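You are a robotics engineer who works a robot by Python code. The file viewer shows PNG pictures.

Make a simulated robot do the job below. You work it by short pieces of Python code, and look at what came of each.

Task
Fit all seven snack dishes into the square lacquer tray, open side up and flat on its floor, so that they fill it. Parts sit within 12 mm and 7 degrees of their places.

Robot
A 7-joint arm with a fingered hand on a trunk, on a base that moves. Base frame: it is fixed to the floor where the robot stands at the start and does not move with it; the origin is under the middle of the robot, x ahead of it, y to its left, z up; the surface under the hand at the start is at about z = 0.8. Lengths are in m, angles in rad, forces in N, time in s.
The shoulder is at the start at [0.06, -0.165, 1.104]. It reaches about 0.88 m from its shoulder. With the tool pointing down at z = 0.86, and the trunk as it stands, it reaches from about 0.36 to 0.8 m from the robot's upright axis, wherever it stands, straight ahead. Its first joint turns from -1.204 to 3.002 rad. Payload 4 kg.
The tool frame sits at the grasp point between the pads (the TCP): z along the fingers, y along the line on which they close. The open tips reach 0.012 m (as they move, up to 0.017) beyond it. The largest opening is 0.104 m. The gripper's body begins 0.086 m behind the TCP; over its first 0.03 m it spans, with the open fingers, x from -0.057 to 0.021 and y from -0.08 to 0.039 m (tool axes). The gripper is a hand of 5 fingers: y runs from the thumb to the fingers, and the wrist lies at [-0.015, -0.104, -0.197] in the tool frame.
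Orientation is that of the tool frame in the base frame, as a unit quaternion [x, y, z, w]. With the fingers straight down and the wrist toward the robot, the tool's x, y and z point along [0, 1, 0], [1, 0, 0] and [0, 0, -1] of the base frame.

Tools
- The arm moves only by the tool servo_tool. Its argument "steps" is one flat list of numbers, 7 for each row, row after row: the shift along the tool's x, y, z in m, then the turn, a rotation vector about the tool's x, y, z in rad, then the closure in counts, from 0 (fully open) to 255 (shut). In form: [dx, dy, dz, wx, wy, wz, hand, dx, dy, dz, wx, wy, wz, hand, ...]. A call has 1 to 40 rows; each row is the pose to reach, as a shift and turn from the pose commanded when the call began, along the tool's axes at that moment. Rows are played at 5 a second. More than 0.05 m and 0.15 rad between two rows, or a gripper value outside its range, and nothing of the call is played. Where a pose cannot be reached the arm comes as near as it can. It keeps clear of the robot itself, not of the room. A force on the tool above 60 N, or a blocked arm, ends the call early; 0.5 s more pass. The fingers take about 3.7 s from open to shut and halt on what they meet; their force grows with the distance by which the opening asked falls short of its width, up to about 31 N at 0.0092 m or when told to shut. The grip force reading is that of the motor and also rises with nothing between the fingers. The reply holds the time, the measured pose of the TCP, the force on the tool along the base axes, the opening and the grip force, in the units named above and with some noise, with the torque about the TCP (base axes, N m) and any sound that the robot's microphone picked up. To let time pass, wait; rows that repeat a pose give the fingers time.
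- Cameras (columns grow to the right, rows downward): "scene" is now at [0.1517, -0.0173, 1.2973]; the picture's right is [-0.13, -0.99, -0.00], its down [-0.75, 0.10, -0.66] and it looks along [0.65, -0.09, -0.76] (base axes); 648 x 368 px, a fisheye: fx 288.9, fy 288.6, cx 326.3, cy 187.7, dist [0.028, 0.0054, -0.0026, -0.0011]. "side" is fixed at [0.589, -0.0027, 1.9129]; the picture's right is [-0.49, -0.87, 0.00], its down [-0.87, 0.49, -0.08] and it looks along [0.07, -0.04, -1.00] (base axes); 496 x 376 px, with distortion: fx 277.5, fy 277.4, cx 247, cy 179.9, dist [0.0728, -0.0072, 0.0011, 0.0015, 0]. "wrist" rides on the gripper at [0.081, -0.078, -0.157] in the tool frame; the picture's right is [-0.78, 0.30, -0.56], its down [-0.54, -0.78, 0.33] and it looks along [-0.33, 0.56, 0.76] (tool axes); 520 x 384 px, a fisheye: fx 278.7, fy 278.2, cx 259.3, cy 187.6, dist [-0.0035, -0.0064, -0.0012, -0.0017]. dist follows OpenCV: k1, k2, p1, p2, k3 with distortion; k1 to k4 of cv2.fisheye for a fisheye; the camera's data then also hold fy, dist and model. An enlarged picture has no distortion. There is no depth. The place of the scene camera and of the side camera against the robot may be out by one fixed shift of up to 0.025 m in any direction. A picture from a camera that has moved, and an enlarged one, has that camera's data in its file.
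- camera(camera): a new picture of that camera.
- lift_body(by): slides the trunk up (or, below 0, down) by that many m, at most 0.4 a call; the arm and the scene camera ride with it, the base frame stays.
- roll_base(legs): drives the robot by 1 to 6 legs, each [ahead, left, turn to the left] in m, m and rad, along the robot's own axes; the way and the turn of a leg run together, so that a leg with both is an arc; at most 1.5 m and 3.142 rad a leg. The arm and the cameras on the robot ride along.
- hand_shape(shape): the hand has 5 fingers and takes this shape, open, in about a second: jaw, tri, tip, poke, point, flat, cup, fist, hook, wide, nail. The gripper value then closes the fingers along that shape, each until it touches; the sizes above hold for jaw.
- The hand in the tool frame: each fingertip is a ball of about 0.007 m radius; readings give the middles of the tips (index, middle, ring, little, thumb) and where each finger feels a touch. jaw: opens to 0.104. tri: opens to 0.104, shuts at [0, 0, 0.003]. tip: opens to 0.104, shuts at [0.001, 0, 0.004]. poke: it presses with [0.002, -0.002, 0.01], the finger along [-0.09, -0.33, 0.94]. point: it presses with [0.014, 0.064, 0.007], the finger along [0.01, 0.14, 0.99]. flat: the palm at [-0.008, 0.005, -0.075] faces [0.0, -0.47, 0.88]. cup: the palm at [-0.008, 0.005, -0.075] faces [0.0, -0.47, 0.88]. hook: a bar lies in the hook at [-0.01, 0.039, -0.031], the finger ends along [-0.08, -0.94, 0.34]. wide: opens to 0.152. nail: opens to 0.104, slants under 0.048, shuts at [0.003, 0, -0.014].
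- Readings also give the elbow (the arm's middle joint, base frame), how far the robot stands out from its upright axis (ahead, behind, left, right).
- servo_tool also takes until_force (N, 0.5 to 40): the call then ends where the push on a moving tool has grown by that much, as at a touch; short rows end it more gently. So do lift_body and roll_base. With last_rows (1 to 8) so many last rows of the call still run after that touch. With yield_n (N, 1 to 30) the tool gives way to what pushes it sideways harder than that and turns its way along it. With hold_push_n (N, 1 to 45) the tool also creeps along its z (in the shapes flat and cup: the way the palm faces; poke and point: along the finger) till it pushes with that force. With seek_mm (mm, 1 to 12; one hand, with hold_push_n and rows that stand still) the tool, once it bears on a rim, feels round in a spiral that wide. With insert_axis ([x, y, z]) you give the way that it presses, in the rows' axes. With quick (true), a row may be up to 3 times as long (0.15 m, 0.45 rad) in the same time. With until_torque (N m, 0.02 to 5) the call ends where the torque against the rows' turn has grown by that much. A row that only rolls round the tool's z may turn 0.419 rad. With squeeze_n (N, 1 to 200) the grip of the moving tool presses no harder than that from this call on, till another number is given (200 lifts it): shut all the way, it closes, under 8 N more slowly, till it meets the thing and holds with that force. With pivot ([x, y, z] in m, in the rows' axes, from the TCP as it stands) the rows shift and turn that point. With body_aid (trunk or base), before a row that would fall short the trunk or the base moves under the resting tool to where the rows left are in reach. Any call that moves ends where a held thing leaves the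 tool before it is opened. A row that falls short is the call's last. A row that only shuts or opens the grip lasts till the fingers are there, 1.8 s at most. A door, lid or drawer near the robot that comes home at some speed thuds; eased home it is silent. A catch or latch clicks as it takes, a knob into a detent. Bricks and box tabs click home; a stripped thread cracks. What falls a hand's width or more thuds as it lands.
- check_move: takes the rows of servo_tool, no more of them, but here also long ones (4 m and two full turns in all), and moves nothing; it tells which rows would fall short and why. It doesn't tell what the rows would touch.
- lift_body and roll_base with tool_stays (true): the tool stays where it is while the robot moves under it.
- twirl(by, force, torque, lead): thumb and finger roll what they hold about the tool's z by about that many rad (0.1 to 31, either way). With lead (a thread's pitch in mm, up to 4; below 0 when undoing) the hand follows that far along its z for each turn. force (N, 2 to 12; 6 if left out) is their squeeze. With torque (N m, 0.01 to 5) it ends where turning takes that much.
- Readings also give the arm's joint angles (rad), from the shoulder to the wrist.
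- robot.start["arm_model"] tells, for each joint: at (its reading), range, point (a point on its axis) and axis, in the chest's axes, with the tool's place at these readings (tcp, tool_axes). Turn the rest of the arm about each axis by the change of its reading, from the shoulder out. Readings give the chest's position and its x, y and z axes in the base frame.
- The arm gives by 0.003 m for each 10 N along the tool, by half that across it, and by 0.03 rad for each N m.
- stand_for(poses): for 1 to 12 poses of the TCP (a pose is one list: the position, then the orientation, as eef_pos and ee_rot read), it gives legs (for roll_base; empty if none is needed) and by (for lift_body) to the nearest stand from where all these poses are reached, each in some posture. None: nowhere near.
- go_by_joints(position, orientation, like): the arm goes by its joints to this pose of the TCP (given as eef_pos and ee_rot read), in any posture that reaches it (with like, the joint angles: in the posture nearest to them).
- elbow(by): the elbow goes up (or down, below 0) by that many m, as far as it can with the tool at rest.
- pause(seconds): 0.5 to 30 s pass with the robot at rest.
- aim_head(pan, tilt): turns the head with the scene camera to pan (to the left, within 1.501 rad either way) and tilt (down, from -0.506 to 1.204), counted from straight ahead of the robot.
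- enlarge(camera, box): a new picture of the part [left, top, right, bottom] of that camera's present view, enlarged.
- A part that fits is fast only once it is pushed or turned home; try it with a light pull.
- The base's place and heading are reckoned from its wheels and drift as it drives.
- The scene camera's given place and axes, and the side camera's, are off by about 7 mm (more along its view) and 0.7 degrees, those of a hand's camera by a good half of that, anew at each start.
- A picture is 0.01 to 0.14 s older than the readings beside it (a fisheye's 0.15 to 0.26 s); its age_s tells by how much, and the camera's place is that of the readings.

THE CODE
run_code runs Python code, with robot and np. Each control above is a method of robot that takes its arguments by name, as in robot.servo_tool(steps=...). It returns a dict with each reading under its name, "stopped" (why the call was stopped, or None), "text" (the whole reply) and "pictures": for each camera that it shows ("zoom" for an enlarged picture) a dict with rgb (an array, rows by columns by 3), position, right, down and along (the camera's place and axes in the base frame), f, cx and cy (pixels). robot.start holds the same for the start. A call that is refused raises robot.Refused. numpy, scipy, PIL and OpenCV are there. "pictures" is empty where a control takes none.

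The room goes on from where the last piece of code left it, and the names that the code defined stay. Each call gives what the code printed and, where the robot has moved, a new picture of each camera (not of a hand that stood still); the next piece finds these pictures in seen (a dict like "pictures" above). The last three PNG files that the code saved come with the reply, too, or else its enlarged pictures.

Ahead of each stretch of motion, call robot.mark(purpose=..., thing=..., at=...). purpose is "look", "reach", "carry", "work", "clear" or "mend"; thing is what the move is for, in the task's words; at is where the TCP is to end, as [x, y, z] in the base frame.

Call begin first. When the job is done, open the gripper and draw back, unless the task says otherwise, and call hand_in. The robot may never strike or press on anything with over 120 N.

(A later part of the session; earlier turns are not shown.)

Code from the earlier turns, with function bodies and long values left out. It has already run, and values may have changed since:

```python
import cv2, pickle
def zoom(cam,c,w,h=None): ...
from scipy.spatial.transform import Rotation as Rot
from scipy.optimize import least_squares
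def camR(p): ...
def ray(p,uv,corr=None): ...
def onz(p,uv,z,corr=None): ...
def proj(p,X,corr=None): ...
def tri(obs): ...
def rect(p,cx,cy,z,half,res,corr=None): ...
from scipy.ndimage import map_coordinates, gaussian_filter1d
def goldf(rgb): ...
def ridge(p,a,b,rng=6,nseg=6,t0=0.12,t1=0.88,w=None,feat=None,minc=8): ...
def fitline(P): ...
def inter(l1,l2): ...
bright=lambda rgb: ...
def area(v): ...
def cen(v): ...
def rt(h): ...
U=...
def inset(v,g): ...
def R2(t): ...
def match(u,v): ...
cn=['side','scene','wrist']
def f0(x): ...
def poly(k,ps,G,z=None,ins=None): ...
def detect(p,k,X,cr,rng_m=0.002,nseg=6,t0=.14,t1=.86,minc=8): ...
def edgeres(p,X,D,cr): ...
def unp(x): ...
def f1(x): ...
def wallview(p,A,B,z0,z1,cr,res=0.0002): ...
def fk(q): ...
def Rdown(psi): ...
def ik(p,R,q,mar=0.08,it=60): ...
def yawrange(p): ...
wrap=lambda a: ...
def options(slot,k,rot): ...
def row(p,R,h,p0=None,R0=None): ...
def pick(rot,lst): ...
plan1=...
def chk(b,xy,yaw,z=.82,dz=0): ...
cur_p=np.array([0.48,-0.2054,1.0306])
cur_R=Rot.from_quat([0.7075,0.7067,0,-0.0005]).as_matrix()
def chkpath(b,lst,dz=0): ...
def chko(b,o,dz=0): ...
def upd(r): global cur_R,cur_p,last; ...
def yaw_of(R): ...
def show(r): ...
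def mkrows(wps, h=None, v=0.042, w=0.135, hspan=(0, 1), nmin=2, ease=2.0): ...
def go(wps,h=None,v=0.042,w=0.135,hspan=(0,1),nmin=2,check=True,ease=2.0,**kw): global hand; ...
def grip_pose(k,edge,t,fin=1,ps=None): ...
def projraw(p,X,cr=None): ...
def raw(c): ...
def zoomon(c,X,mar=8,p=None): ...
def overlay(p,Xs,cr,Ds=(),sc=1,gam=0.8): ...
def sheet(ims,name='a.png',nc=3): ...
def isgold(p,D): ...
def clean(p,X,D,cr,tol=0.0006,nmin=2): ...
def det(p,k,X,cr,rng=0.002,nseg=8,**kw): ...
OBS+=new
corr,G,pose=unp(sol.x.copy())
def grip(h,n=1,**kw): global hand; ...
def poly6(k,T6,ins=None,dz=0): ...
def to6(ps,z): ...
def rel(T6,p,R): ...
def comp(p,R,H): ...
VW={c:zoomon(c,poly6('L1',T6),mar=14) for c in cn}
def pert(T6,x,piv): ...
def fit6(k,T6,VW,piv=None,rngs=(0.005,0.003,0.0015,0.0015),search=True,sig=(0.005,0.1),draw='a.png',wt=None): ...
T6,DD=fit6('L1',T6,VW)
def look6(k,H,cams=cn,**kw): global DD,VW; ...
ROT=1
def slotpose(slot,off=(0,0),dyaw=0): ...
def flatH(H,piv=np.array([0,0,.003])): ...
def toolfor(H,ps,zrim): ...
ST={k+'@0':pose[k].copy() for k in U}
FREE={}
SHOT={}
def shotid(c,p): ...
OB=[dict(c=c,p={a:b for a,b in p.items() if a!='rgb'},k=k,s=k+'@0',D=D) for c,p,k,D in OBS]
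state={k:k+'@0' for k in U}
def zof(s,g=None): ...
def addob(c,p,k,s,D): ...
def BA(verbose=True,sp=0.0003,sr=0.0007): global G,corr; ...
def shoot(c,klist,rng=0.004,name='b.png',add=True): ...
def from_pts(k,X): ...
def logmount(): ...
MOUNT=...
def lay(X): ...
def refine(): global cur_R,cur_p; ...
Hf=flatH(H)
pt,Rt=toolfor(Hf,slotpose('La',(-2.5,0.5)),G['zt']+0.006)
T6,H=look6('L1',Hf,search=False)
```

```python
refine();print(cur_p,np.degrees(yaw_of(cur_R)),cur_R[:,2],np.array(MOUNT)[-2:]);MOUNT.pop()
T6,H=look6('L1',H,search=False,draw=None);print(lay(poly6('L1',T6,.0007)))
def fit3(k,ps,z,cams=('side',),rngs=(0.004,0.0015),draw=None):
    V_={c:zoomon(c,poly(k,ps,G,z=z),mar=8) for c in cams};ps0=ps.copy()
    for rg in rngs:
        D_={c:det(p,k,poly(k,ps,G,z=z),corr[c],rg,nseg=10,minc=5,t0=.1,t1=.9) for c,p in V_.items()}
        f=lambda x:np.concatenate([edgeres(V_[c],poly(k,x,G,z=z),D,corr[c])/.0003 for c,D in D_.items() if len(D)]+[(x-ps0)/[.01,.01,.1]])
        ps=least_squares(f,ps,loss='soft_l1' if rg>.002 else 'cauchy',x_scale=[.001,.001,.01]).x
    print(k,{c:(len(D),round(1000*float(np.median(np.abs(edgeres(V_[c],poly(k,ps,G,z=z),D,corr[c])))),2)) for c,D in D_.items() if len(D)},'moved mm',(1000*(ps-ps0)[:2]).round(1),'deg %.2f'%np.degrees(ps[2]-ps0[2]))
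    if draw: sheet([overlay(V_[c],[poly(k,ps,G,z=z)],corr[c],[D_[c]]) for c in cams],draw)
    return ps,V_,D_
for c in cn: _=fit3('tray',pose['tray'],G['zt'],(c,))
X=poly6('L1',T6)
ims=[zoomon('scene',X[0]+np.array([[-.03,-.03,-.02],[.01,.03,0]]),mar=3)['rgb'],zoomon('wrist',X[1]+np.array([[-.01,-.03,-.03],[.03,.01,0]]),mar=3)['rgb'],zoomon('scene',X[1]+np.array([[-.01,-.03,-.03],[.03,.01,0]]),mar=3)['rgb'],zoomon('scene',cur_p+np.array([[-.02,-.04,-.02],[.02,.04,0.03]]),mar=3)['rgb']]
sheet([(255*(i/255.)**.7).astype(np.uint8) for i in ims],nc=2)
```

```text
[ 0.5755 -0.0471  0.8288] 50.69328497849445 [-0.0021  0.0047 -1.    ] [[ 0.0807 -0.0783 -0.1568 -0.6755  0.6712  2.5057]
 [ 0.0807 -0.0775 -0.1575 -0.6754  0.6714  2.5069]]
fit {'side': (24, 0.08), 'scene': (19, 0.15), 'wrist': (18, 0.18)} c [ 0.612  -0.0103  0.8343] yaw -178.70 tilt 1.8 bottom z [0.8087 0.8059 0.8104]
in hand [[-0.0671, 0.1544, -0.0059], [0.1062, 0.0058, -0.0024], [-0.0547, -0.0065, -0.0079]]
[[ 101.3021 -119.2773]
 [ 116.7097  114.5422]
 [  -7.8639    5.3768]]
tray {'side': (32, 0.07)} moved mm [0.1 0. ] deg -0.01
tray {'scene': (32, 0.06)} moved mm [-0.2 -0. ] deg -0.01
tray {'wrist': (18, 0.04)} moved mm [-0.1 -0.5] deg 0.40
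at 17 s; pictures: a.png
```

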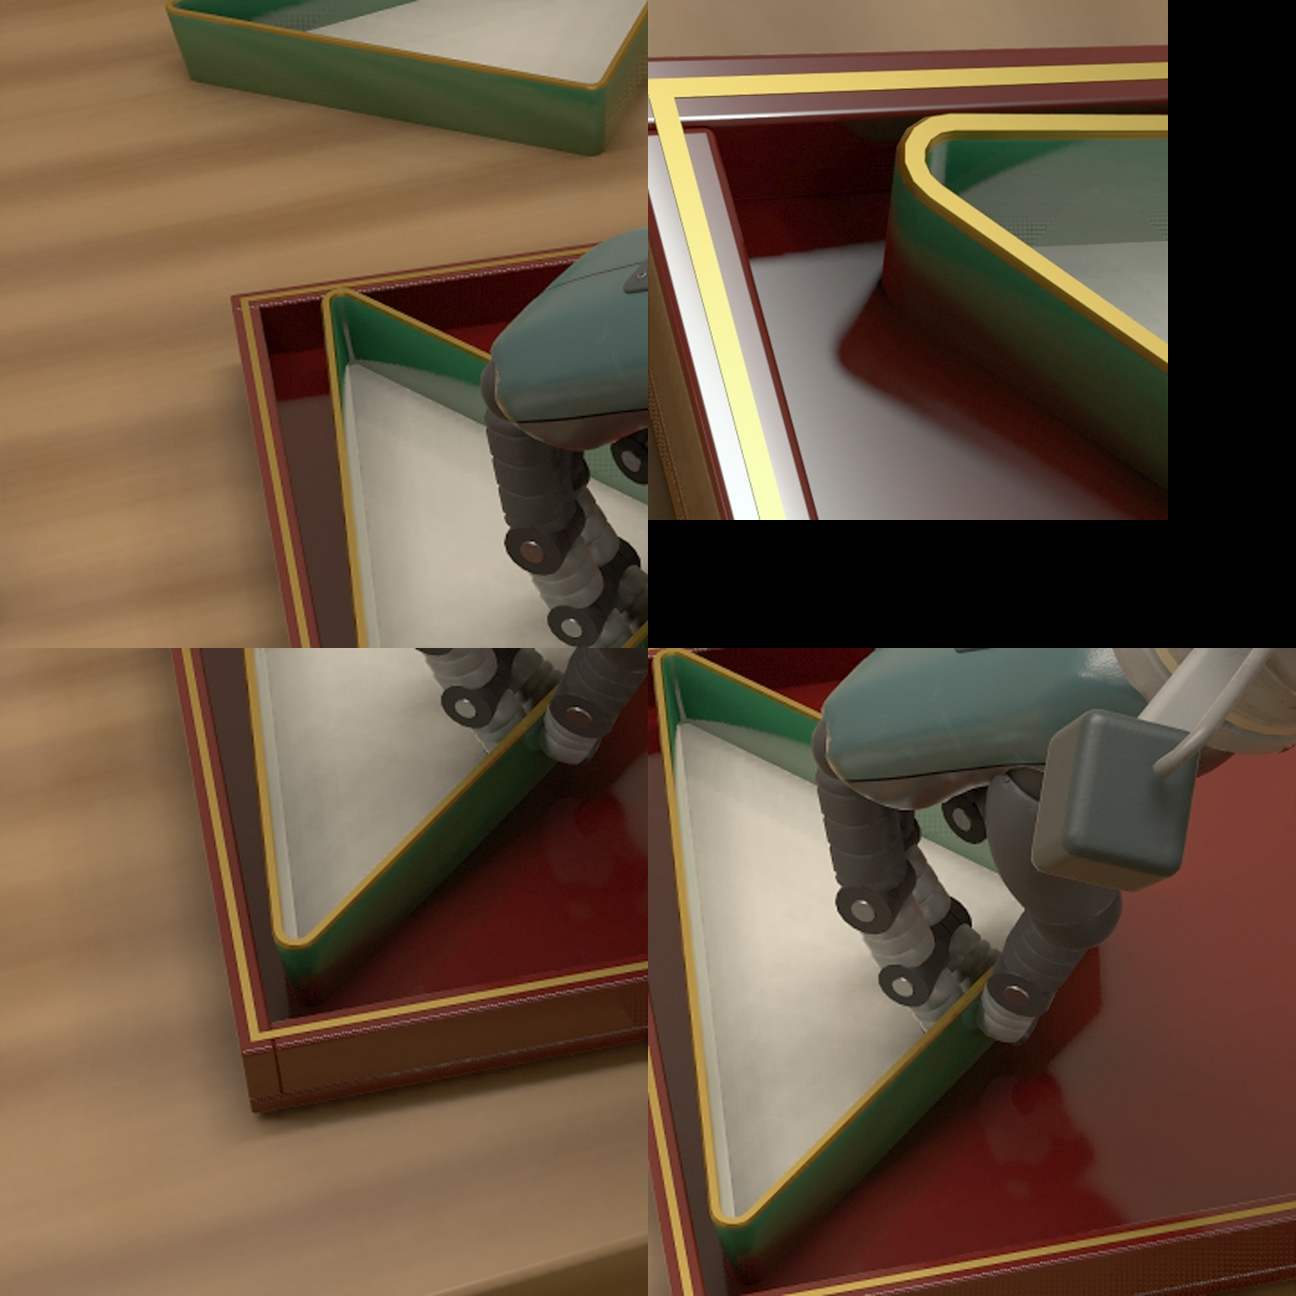

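```python
Ta,Ha=look6('L1',H,cams=['side','scene'],search=False,draw=None);print(lay(poly6('L1',Ta,.0007)))
Ta,Ha=look6('L1',H,cams=['side','wrist'],search=False,draw=None)
Ta,Ha=look6('L1',H,cams=['scene','wrist'],search=False,draw=None)
_=shoot('wrist',['tray','M'],name='b.png');BA()
```

```text
fit {'side': (24, 0.09), 'scene': (19, 0.08)} c [ 0.6121 -0.0103  0.8353] yaw -178.63 tilt 0.7 bottom z [0.809  0.8087 0.8102]
in hand [[-0.0671, 0.1546, -0.0061], [0.1061, 0.0058, -0.0053], [-0.0549, -0.0064, -0.0077]]
[[ 101.4373 -119.3583]
 [ 116.6353  114.4944]
 [  -7.8812    5.1688]]
fit {'side': (24, 0.09), 'wrist': (18, 0.08)} c [ 0.6121 -0.0103  0.8336] yaw -178.64 tilt 1.2 bottom z [0.8081 0.8059 0.809 ]
in hand [[-0.067, 0.1546, -0.0052], [0.1061, 0.0058, -0.0024], [-0.0548, -0.0063, -0.0065]]
fit {'scene': (19, 0.06), 'wrist': (18, 0.14)} c [ 0.6122 -0.0105  0.8341] yaw -178.75 tilt 1.3 bottom z [0.8087 0.8061 0.8096]
in hand [[-0.0675, 0.1544, -0.0059], [0.106, 0.006, -0.0026], [-0.0549, -0.0065, -0.0071]]
side [-0.0097  0.0137  0.0025 -0.0065  0.0079  0.0006] sd [0.0016 0.0018 0.0027 0.0016 0.0015 0.0015]
scene [-0.0173  0.0191  0.0032 -0.0129  0.0037  0.0028] sd [0.0009 0.0017 0.002  0.0007 0.0012 0.0012]
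wrist [-0.0016  0.0023 -0.0027  0.0073  0.0011 -0.0007] sd [0.0014 0.0009 0.0019 0.001  0.0007 0.0012]
{'a': 0.238, 'g': 0.002, 'tg': 0.2483, 'zd': 0.8255, 'zt': 0.8253, 'fl': 0.005} [0.0006 0.0001 0.0004 0.0025 0.0025 0.002 ] tray [ 0.6186 -0.0808  0.0897]
  shot scene [ 0.1517 -0.0173  1.2973] [ 0.04  0.19 -0.08  0.06  0.16 -0.24]
  shot wrist [ 0.4024 -0.124   1.1887] [ 0.04 -0.07 -0.14  0.94 -0.1  -0.72]
  shot wrist [0.4819 0.3328 1.0209] [-0.06  0.02  0.07  0.49 -0.54 -0.78]
  shot wrist [ 0.4639 -0.0531  1.0875] [-0.26  0.35  0.1   0.71 -0.07 -0.67]
  shot scene [ 0.153  -0.0164  1.2972] [-0.05 -0.19  0.09 -0.14 -0.14  0.25]
  shot wrist [ 0.4643 -0.0566  0.9865] [ 0.26 -0.27 -0.07 -2.    0.72  2.15]
[('si', 'L1@0', 0.11), ('si', 'L2@0', 0.13), ('si', 'M@0', 0.08), ('si', 'S1@0', 0.02), ('si', 'S2@0', 0.03), ('si', 'Q@0', 0.04), ('si', 'tray@0', 0.09), ('si', 'P@0', 0.07), ('sc', 'tray@0', 0.06), ('sc', 'L1@0', 0.12), ('sc', 'L2@0', 0.08), ('sc', 'M@0', 0.03), ('wr', 'tray@0', 0.07), ('wr', 'L2@0', 0.15), ('wr', 'L1@0', 0.08), ('wr', 'tray@0', 0.02), ('wr', 'Q@0', 0.06), ('wr', 'tray@0', 0.08), ('wr', 'M@0', 0.04), ('sc', 'tray@0', 0.09), ('sc', 'M@0', 0.05), ('sc', 'Q@0', 0.18), ('sc', 'P@0', 0.05), ('si', 'L1h', 0.38), ('sc', 'L1h', 0.41), ('wr', 'L1h', 0.59), ('wr', 'tray@0', 0.29), ('wr', 'M@0', 0.11)]
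at 17 s; pictures: b.png
```

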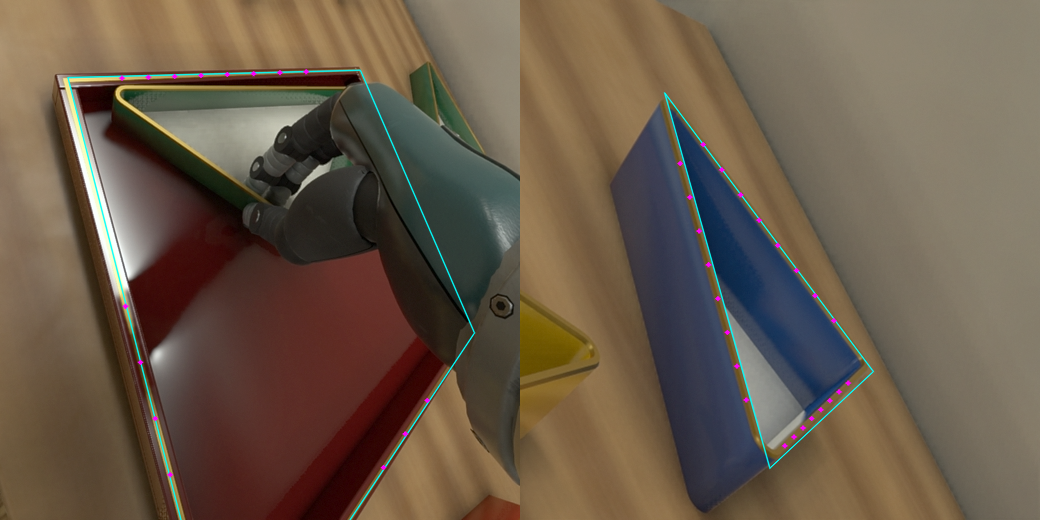

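```python
import inspect
BA(False,sp=0.0005,sr=0.002);print(G,corr)
G['fl']=0.008
def ps_of(T6): return np.r_[T6[0][:2],np.arctan2(T6[1][1,0]-T6[1][0,1],T6[1][0,0]+T6[1][1,1])]
def shift_to(T6,ps,dz=0):
    a=ps_of(T6);d=wrap(ps[2]-a[2]);Rz=Rot.from_rotvec([0,0,d]).as_matrix()
    return np.r_[ps[:2]+R2(d)@(cur_p[:2]-a[:2]),cur_p[2]+dz],Rz@cur_R
def offs(ps,slot):
    s=slotpose(slot);th=pose['tray'][2]+ROT*np.pi/2;per={'Q':np.pi/2,'P':np.pi}.get(slot,2*np.pi)
    return np.r_[(ps[:2]-s[:2])@R2(th)*1000,np.degrees((ps[2]-s[2]+per/2)%per-per/2)].round(2)
T6,H=look6('L1',H,cams=['side','scene'],search=False,draw=None);print(offs(ps_of(T6),'La'))
pt,Rt=shift_to(T6,slotpose('La',(1.9,2),np.radians(0.3)),-0.0005)
r=go([(pt,Rt)],v=0.004,w=0.02,nmin=5)
refine();T6,H=look6('L1',H,cams=['side','scene'],search=False);print(offs(ps_of(T6),'La'),lay(poly6('L1',T6,.0007)),'cmd',pt,cur_p,np.degrees(yaw_of(Rt)))
_=fit3('tray',pose['tray'],G['zt'])
```

```text
{'a': 0.23777482719297255, 'g': 0.001963484818112337, 'tg': 0.24807105260125464, 'zd': 0.8257790507039646, 'zt': 0.8257034847512347, 'fl': 0.005} {'side': array([-0.01  ,  0.0133,  0.0035, -0.0064,  0.0079,  0.0006]), 'scene': array([-0.0176,  0.0184,  0.0042, -0.0124,  0.0038,  0.0027]), 'wrist': array([-0.0013,  0.0016, -0.0022,  0.0064,  0.0017, -0.0009])}
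fit {'side': (24, 0.08), 'scene': (19, 0.09)} c [ 0.6128 -0.0109  0.8353] yaw -178.61 tilt 0.7 bottom z [0.809  0.8088 0.8103]
in hand [[-0.0679, 0.1546, -0.0061], [0.1052, 0.0058, -0.0054], [-0.0557, -0.0063, -0.0078]]
[-9.05  0.15 -3.74]
rows 5 t 18.6 stop None p [0.5762, -0.0372, 0.8285] yaw 54.4 z [-0.004  0.006 -1.   ] F [0.7, -2.4, -1.3] T [0.04, 0.01, -0.09] w 0.0 gf 30.9
   tips [[0.0083, 0.0031, 0.0031], [-0.0088, 0.0033, 0.0022], [-0.0012, -0.0078, 0.0016]] q [1.436, 0.73, -1.609, 1.676, 1.454, -0.805, 0.009] chest [0.0041, -0.002, 1.1032] {'touch': [[0.0081, -0.0003, 0.0043], [-0.0094, -0.0003, 0.0024], None, None, [-0.0014, -0.0042, 0.002]], "joints allow a turn about the tool's z of": [3.142, -2.618]}
fit {'side': (19, 0.17), 'scene': (21, 0.15)} c [0.6148 0.0054 0.8268] yaw -174.75 tilt 5.7 bottom z [0.8118 0.7944 0.7964]
in hand [[-0.0686, 0.1609, -0.0101], [0.1037, 0.0122, 0.0089], [-0.0573, 0.0006, 0.0054]]
[ 6.96 -3.3   0.11] [[ 125.0213 -119.9509]
 [ 125.1215  113.7014]
 [   8.0916   -3.6428]] cmd [ 0.5753 -0.0389  0.8283] [ 0.5751 -0.0377  0.8279] 54.73642107639257
tray {'side': (33, 0.07)} moved mm [0.1 0.1] deg 0.02
at 19 s; pictures: scene, wrist, side, a.png
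```

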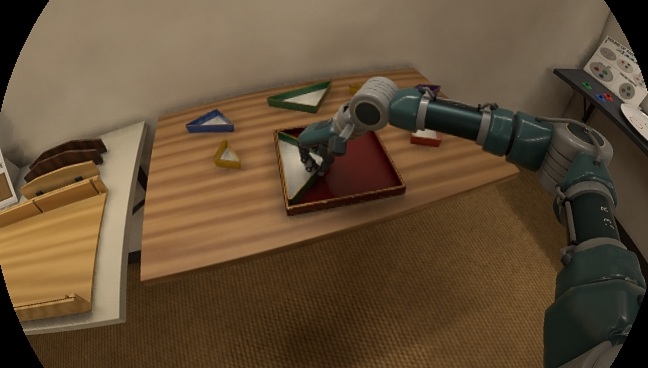

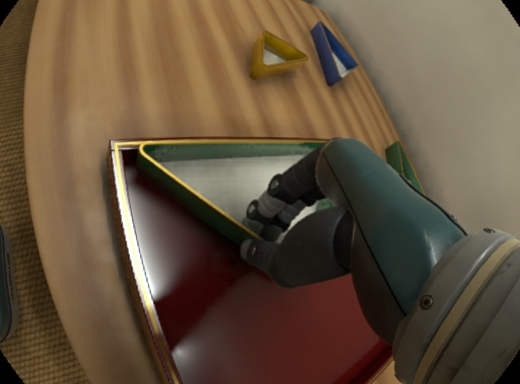

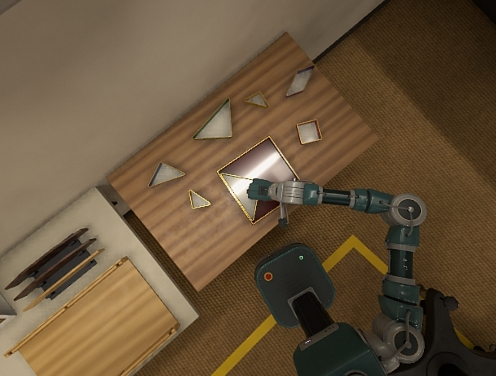

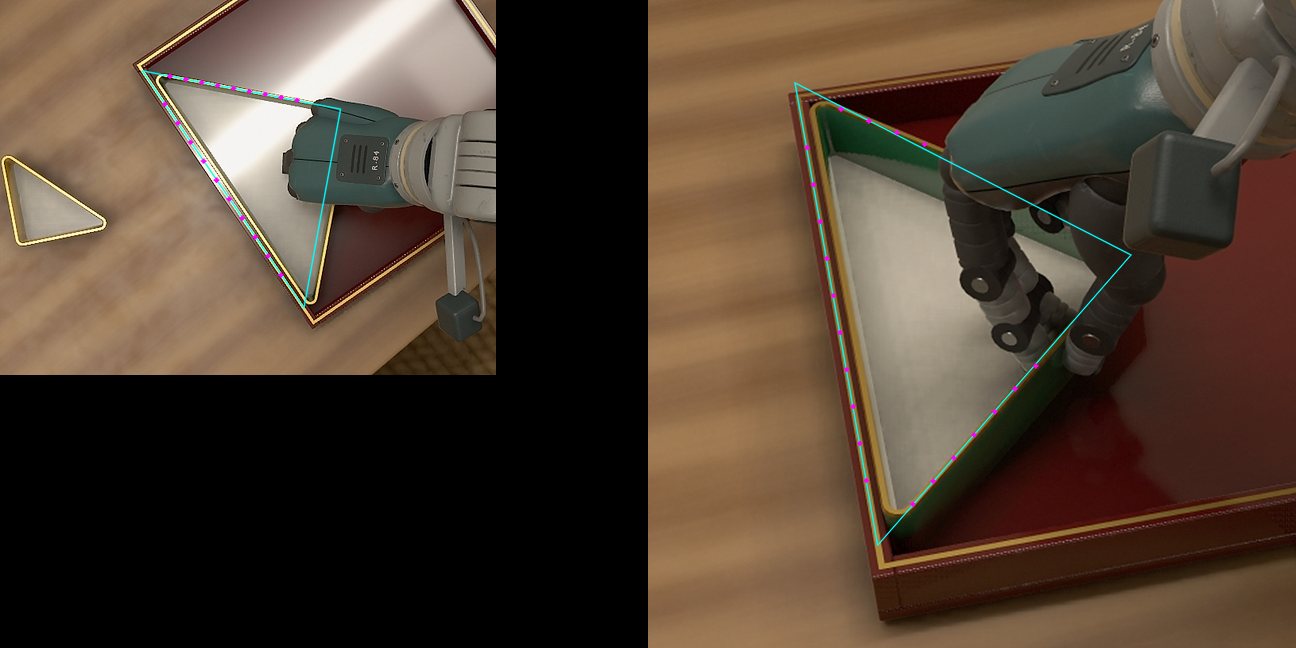

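```python
def ridge(p,a,b,rng=6,nseg=6,t0=0.12,t1=0.88,w=None,feat=None,minc=8):
    F=goldf(p['rgb']) if feat is None else feat(p['rgb'])
    a=np.array(a,float);b=np.array(b,float);L=np.linalg.norm(b-a);t=(b-a)/L;n=np.array([-t[1],t[0]])
    w=w or 4;out=[];ss=np.arange(-rng-2*w,rng+2*w+.01,0.25)
    for i in range(nseg):
        ts=np.linspace(t0+(t1-t0)*i/nseg,t0+(t1-t0)*(i+1)/nseg,12)
        pts=a+ts[:,None,None]*(b-a)+ss[None,:,None]*n
        if pts[...,0].min()<0 or pts[...,1].min()<0 or pts[...,0].max()>F.shape[1]-1 or pts[...,1].max()>F.shape[0]-1: continue
        pr=map_coordinates(F,[pts[...,1],pts[...,0]],order=1).mean(0)
        g=gaussian_filter1d(pr,2,order=1)*4;k=max(2,int(round(w*2)))
        sco=np.sqrt(np.clip(np.roll(g,k),0,None)*np.clip(-np.roll(g,-k),0,None));sco[np.abs(ss)>rng]=0
        if p.get('avoid') is not None: sco*=map_coordinates(p['avoid'],[pts[6,:,1],pts[6,:,0]],order=0)==0
        j=sco.argmax()
        if sco[j]<minc/3: continue
        h=max(2,k//2+1)
        j1=j-k-h+np.argmax(g[j-k-h:j-k+h+1]);j2=j+k-h+np.argmin(g[j+k-h:j+k+h+1]);s0=(ss[j1]+ss[j2])/2
        out.append((*(a+ts.mean()*(b-a)+s0*n),ss[j2]-ss[j1],sco[j]))
    return np.array(out).reshape(-1,4)
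placed={}
def known(excl=None): return [poly(k,pose[k],G,z=zof(state[k])) for k in ['tray']+list(placed) if k!=excl]
def setavoid(p,c,excl):
    m=np.zeros(p['rgb'].shape[:2],np.uint8)
    for X in known(excl):
        if ((X-p['position'])@p['along']).min()<0.02: continue
        px=p['f']/((X.mean(0)-p['position'])@p['along'])
        cv2.polylines(m,[np.clip(proj(p,X,corr[c])*16,-4e5,4e5).astype(np.int32)],True,1,max(3,int(round(px*.0022))),cv2.LINE_8,4)
    p['avoid']=m;return p
def look6(k,H,cams=('side','scene'),**kw):
    global VW,DD
    T6=comp(cur_p,cur_R,H)
    VW={c:setavoid(zoomon(c,np.vstack([poly6(k,T6),poly6(k,T6,dz=-.02)]),mar=12),c,k) for c in cams}
    T6,DD=fit6(k,T6,VW,**kw);H=rel(T6,cur_p,cur_R);print('in hand',poly6(k,H).round(4).tolist());return T6,H
def addob(c,p,k,s,D):
    if len(D): OB.append(dict(c=c,p={a:b for a,b in p.items() if a not in('rgb','avoid')},k=k,s=s,D=D))
H=from_pts('L1',[[-0.0679, 0.1546, -0.0061], [0.1052, 0.0058, -0.0054], [-0.0557, -0.0063, -0.0078]])
T6,H=look6('L1',H,search=False);print(offs(ps_of(T6),'La'),lay(poly6('L1',T6,.0007)))
```

```text
fit {'side': (24, 0.04), 'scene': (20, 0.03)} c [0.6098 0.     0.8347] yaw -174.92 tilt 0.2 bottom z [0.8086 0.8086 0.8089]
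in hand [[-0.0681, 0.154, -0.0066], [0.1049, 0.005, -0.0057], [-0.056, -0.007, -0.0074]]
[ 2.07  2.16 -0.05] [[ 120.1499 -115.0739]
 [ 120.3624  119.321 ]
 [   3.0592    2.2299]]
at 19 s; pictures: a.png
```

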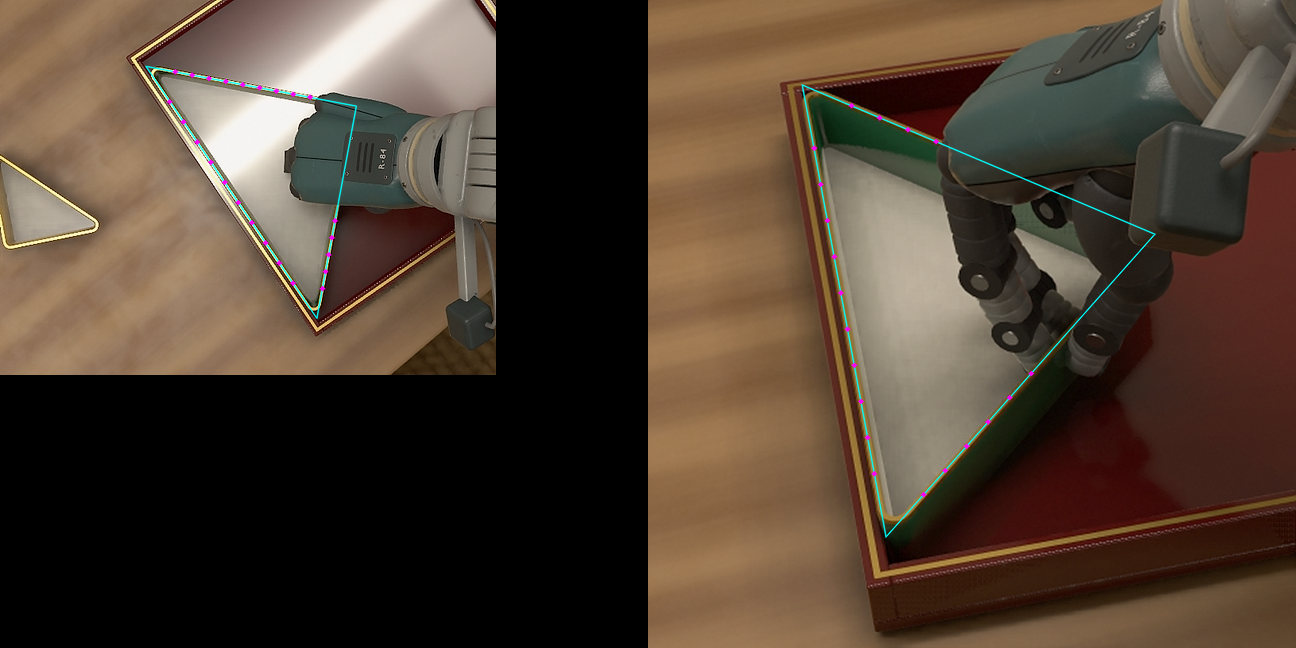

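```python
psL1=ps_of(T6)
B=(0.229,0.012,0.124)
g,y=grip_pose('L2',1,2/3);gr=R2(-0.12)@(g-np.array([0.229,0.014]));print(g,np.degrees(y),gr)
robot.mark(purpose='clear',thing='large green triangular dish',at=[float(gr[0]),float(gr[1]),0.89])
r=grip(185)
r=go([(cur_p+[0,0,0.035],cur_R),(np.r_[gr,0.89],Rdown(y-0.12))])
G['fl']=0.0088
def settle(k,slot,ps,cams=('side','scene'),draw='a.png'):
    n=sum(s.startswith(k+'@') for s in ST);s=f'{k}@{n}';z=G['zd']+G['fl']
    V_={c:setavoid(zoomon(c,poly(k,ps,G,z=z),mar=8),c,k) for c in cams}
    T,D_=fit6(k,to6(ps,z),V_,piv=np.r_[ps[:2],z],search=False,rngs=(.003,.002,.0012),draw=draw)
    f=lambda x:np.concatenate([edgeres(V_[c],poly(k,x,G,z=z),D,corr[c])/.0003 for c,D in D_.items() if len(D)])
    ps=least_squares(f,ps_of(T),loss='cauchy',x_scale=[.001,.001,.01]).x
    ST[s]=ps;state[k]=s;pose[k]=ps;placed[k]=slot;print(k,'offset',offs(ps,slot));return s,V_,D_
s,V_,D_=settle('L1','La',psL1)
for c in V_: addob(c,V_[c],'L1',s,D_[c])
def chkpath(b,lst,dz=0):
    rows=[];pp=cur_p;yy=yaw_of(cur_R)
    for xy,z,yaw in lst:
        p=np.r_[R2(-b[2])@(np.array(xy)-np.array(b[:2])),z-dz];y=np.radians(yaw)-b[2]
        n=int(abs(y-yy)/1.2)+1
        for i in range(1,n+1): rows+=row(pp+(p-pp)*i/n,Rdown(yy+(y-yy)*i/n),190)
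        pp=p;yy=y
    return robot.check_move(steps=[float(v) for v in rows])['text'].split('\n')[0][:200]
for b in [B,(0.215,0.02,0.11),(0.24,0.005,0.135)]:
    print(b)
    for o in plan1[2:]: print('  ',o[:2],chkpath(b,[(o[5],.87,o[6]),(o[5],.817,o[6]),(o[5],.93 if o[1]=='L2' else .88,o[6]),(o[7],.93 if o[1]=='L2' else .88,o[8]),(o[7],.825,o[8])]))
```

```text
[ 0.8482 -0.0149] -25.526079254131826 [ 0.6112 -0.1028]
t 20.3 stop None p [0.5754, -0.0347, 0.8275] yaw 54.5 z [-0.003  0.005 -1.   ] F [-0.4, 0.2, -0.1] T [-0.02, 0.03, 0.04] w 0.0306 gf 0.1
   tips [[0.0089, 0.0219, 0.0043], [-0.0088, 0.0212, 0.0044], [-0.0001, -0.0228, 0.0025]] q [1.436, 0.728, -1.609, 1.677, 1.45, -0.805, 0.009] chest [0.0038, -0.0014, 1.1032] {'mean force': [0.27, -0.93, 0.4], "joints allow a turn about the tool's z of": [3.142, -2.618]}
rows 13 t 23.5 stop None p [0.6127, -0.1044, 0.8914] yaw -32.5 z [ 0.004 -0.003 -1.   ] F [0.4, -0.3, 0.3] T [-0.01, 0.01, 0.02] w 0.0307 gf 0.0
   tips [[0.0089, 0.0219, 0.0043], [-0.0088, 0.0212, 0.0044], [-0.0001, -0.0228, 0.0025]] q [1.573, 0.59, -1.618, 1.707, 0.916, -1.6, 1.689] chest [0.003, -0.0019, 1.1041] {"joints allow a turn about the tool's z of": [2.094, -3.316]}
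fit {'side': (27, 0.08), 'scene': (30, 0.13)} c [0.6094 0.0001 0.8346] yaw -174.90 tilt 0.2 bottom z [0.8086 0.8084 0.8089]
L1 offset [ 2.15  2.44 -0.02]
(0.229, 0.012, 0.124)
   ('Lb', 'L2') every row is in reach
   ('M', 'M') every row is in reach
   ('P', 'P') every row is in reach
   ('Sb', 'S1') every row is in reach
   ('Q', 'Q') every row is in reach
   ('Sa', 'S2') every row is in reach
(0.215, 0.02, 0.11)
   ('Lb', 'L2') every row is in reach
   ('M', 'M') every row is in reach
   ('P', 'P') every row is in reach
   ('Sb', 'S1') every row is in reach
   ('Q', 'Q') every row is in reach
   ('Sa', 'S2') every row is in reach
(0.24, 0.005, 0.135)
   ('Lb', 'L2') every row is in reach
   ('M', 'M') every row is in reach
   ('P', 'P') every row is in reach
   ('Sb', 'S1') every row is in reach
   ('Q', 'Q') every row is in reach
   ('Sa', 'S2') every row is in reach
at 24 s; pictures: scene, wrist, side, a.png
```

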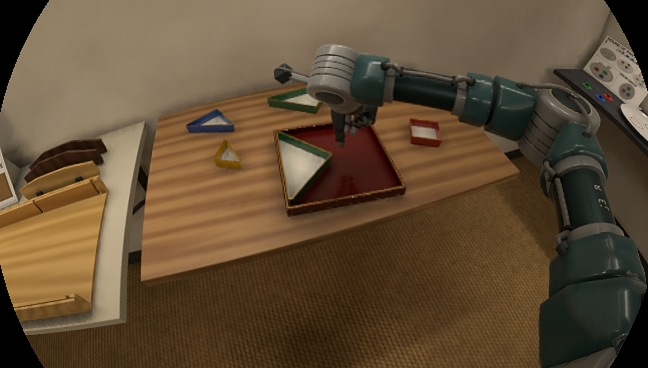

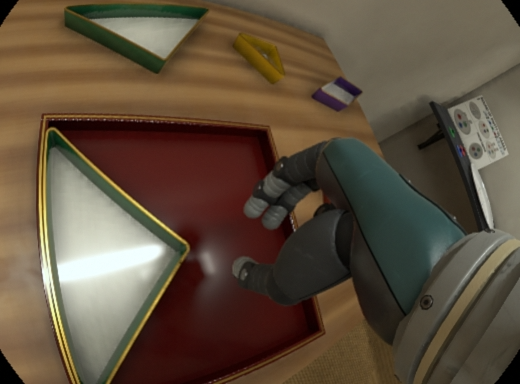

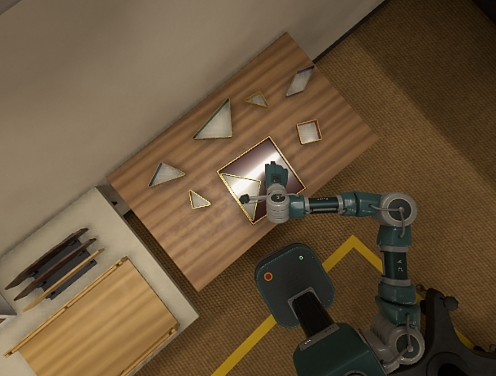

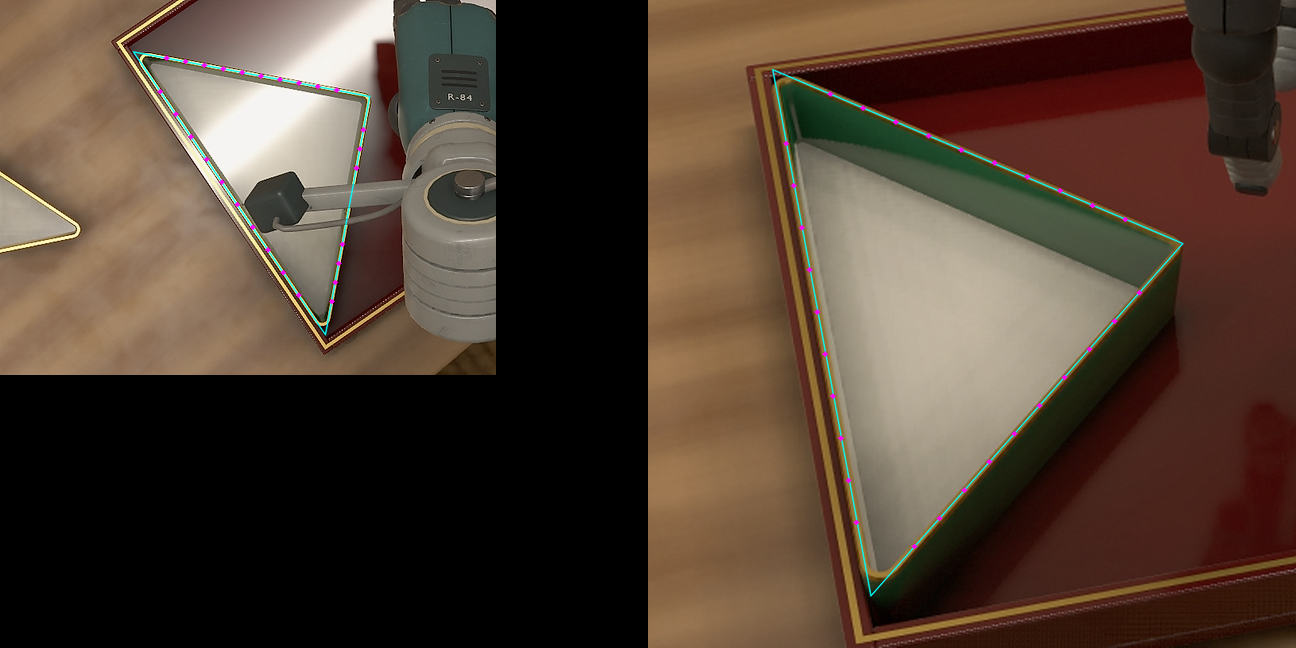

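```python
def shoot(c,klist,rng=0.003,name='b.png',add=True):
    p0=raw(c);ims=[];out={}
    for k in klist:
        X=poly(k,pose[k],G,z=zof(state[k]));p=setavoid(zoomon(c,X,p=p0),c,k);D=det(p,k,X,corr[c],rng,minc=5);out[k]=(p,D)
        if add: addob(c,p,k,state[k],D)
        ims.append(overlay(p,[X],corr[c],[D]))
    if name: sheet(ims,name)
    return out
refine()
_=shoot('wrist',['tray','L1','L2','P'],name=None);_=shoot('scene',['tray','M','Q'],name=None)
BA(True,sp=0.0005,sr=0.002)
robot.mark(purpose='reach',thing='second large green triangular dish',at=[float(g[0]),float(g[1]),0.817])
r=robot.roll_base(legs=[[0.23,0.0,0.12]]);upd(r);show(r);print(r['robot x, y, heading'],r['chest axes'])
print({c:(raw(c)['position'],raw(c)['right']) for c in cn})
o1=shoot('scene',['tray','L1','M','Q'],rng=0.006,name='b.png',add=False)
```

```text
side [-0.0096  0.0123  0.0023 -0.0071  0.0077  0.0004] sd [0.0015 0.0017 0.0028 0.0016 0.0014 0.0017]
scene [-0.0169  0.0185  0.0037 -0.0123  0.0033  0.0027] sd [0.001  0.0017 0.002  0.0012 0.0017 0.0017]
wrist [-0.0015  0.0019 -0.0023  0.0066  0.0023 -0.001 ] sd [0.0014 0.001  0.0019 0.0013 0.0011 0.0016]
{'a': 0.2383, 'g': 0.002, 'tg': 0.2483, 'zd': 0.8258, 'zt': 0.8258, 'fl': 0.0086} [0.0006 0.0001 0.0004 0.0025 0.0025 0.0002] tray [ 0.6192 -0.0811  0.09  ]
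  shot scene [ 0.1517 -0.0173  1.2973] [-0.13  0.23 -0.26 -0.15  0.44 -0.22]
  shot wrist [ 0.4024 -0.124   1.1887] [ 0.31 -0.13 -0.38  2.19 -0.59 -1.45]
  shot wrist [0.4819 0.3328 1.0209] [ 0.18 -0.22 -0.09  1.55 -2.   -0.8 ]
  shot wrist [ 0.4639 -0.0531  1.0875] [-0.24  0.86 -0.    1.18  0.71 -1.33]
  shot scene [ 0.153  -0.0164  1.2972] [-0.06 -0.28  0.02 -0.5  -0.06  0.27]
  shot wrist [ 0.4643 -0.0566  0.9865] [ 0.37 -0.83 -0.16 -4.22  1.73  3.06]
  shot scene [ 0.1529 -0.016   1.2972] [ 0.17  0.07  0.24  0.04 -0.22  0.08]
  shot wrist [0.5888 0.0043 1.0491] [-0.68  0.39  0.53  0.36  0.52  0.36]
[('si', 'L1@0', 0.08), ('si', 'L2@0', 0.15), ('si', 'M@0', 0.05), ('si', 'S1@0', 0.02), ('si', 'S2@0', 0.04), ('si', 'Q@0', 0.04), ('si', 'tray@0', 0.07), ('si', 'P@0', 0.05), ('sc', 'tray@0', 0.04), ('sc', 'L1@0', 0.14), ('sc', 'L2@0', 0.07), ('sc', 'M@0', 0.05), ('wr', 'tray@0', 0.08), ('wr', 'L2@0', 0.19), ('wr', 'L1@0', 0.12), ('wr', 'tray@0', 0.03), ('wr', 'Q@0', 0.05), ('wr', 'tray@0', 0.06), ('wr', 'M@0', 0.02), ('sc', 'tray@0', 0.06), ('sc', 'M@0', 0.03), ('sc', 'Q@0', 0.14), ('sc', 'P@0', 0.03), ('si', 'L1h', 0.23), ('sc', 'L1h', 0.18), ('wr', 'L1h', 0.18), ('wr', 'tray@0', 0.06), ('wr', 'M@0', 0.08), ('si', 'L1@1', 0.07), ('sc', 'L1@1', 0.06), ('wr', 'tray@0', 0.06), ('wr', 'L1@1', 0.09), ('wr', 'L2@0', 0.13), ('wr', 'P@0', 0.04), ('sc', 'tray@0', 0.04), ('sc', 'M@0', 0.06), ('sc', 'Q@0', 0.14)]
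t 26.0 stop None p [0.8597, -0.0136, 0.8904] yaw -25.5 z [ 0.004  0.    -1.   ] F [0.2, 0.6, 0.0] T [0.0, 0.01, 0.0] w 0.0307 gf 0.0
   tips [[0.0089, 0.0219, 0.0043], [-0.0088, 0.0212, 0.0044], [-0.0001, -0.0228, 0.0025]] q [1.574, 0.59, -1.618, 1.707, 0.916, -1.599, 1.688] chest [0.2443, 0.0161, 1.1038] {}
[0.2383, 0.0173, 0.125] [[0.993, 0.1178, -0.0032], [-0.1178, 0.993, 0.0021], [0.0034, -0.0017, 1.0]]
{'side': (array([ 0.5889, -0.0028,  1.9129]), array([-0.4872, -0.8733,  0.    ])), 'scene': (array([0.3935, 0.0196, 1.2971]), array([-0.0155, -0.9999, -0.0017])), 'wrist': (array([0.8249, 0.0922, 1.0475]), array([-0.0708, -0.828 ,  0.5563]))}
at 26 s; pictures: scene, wrist, side, b.png
```

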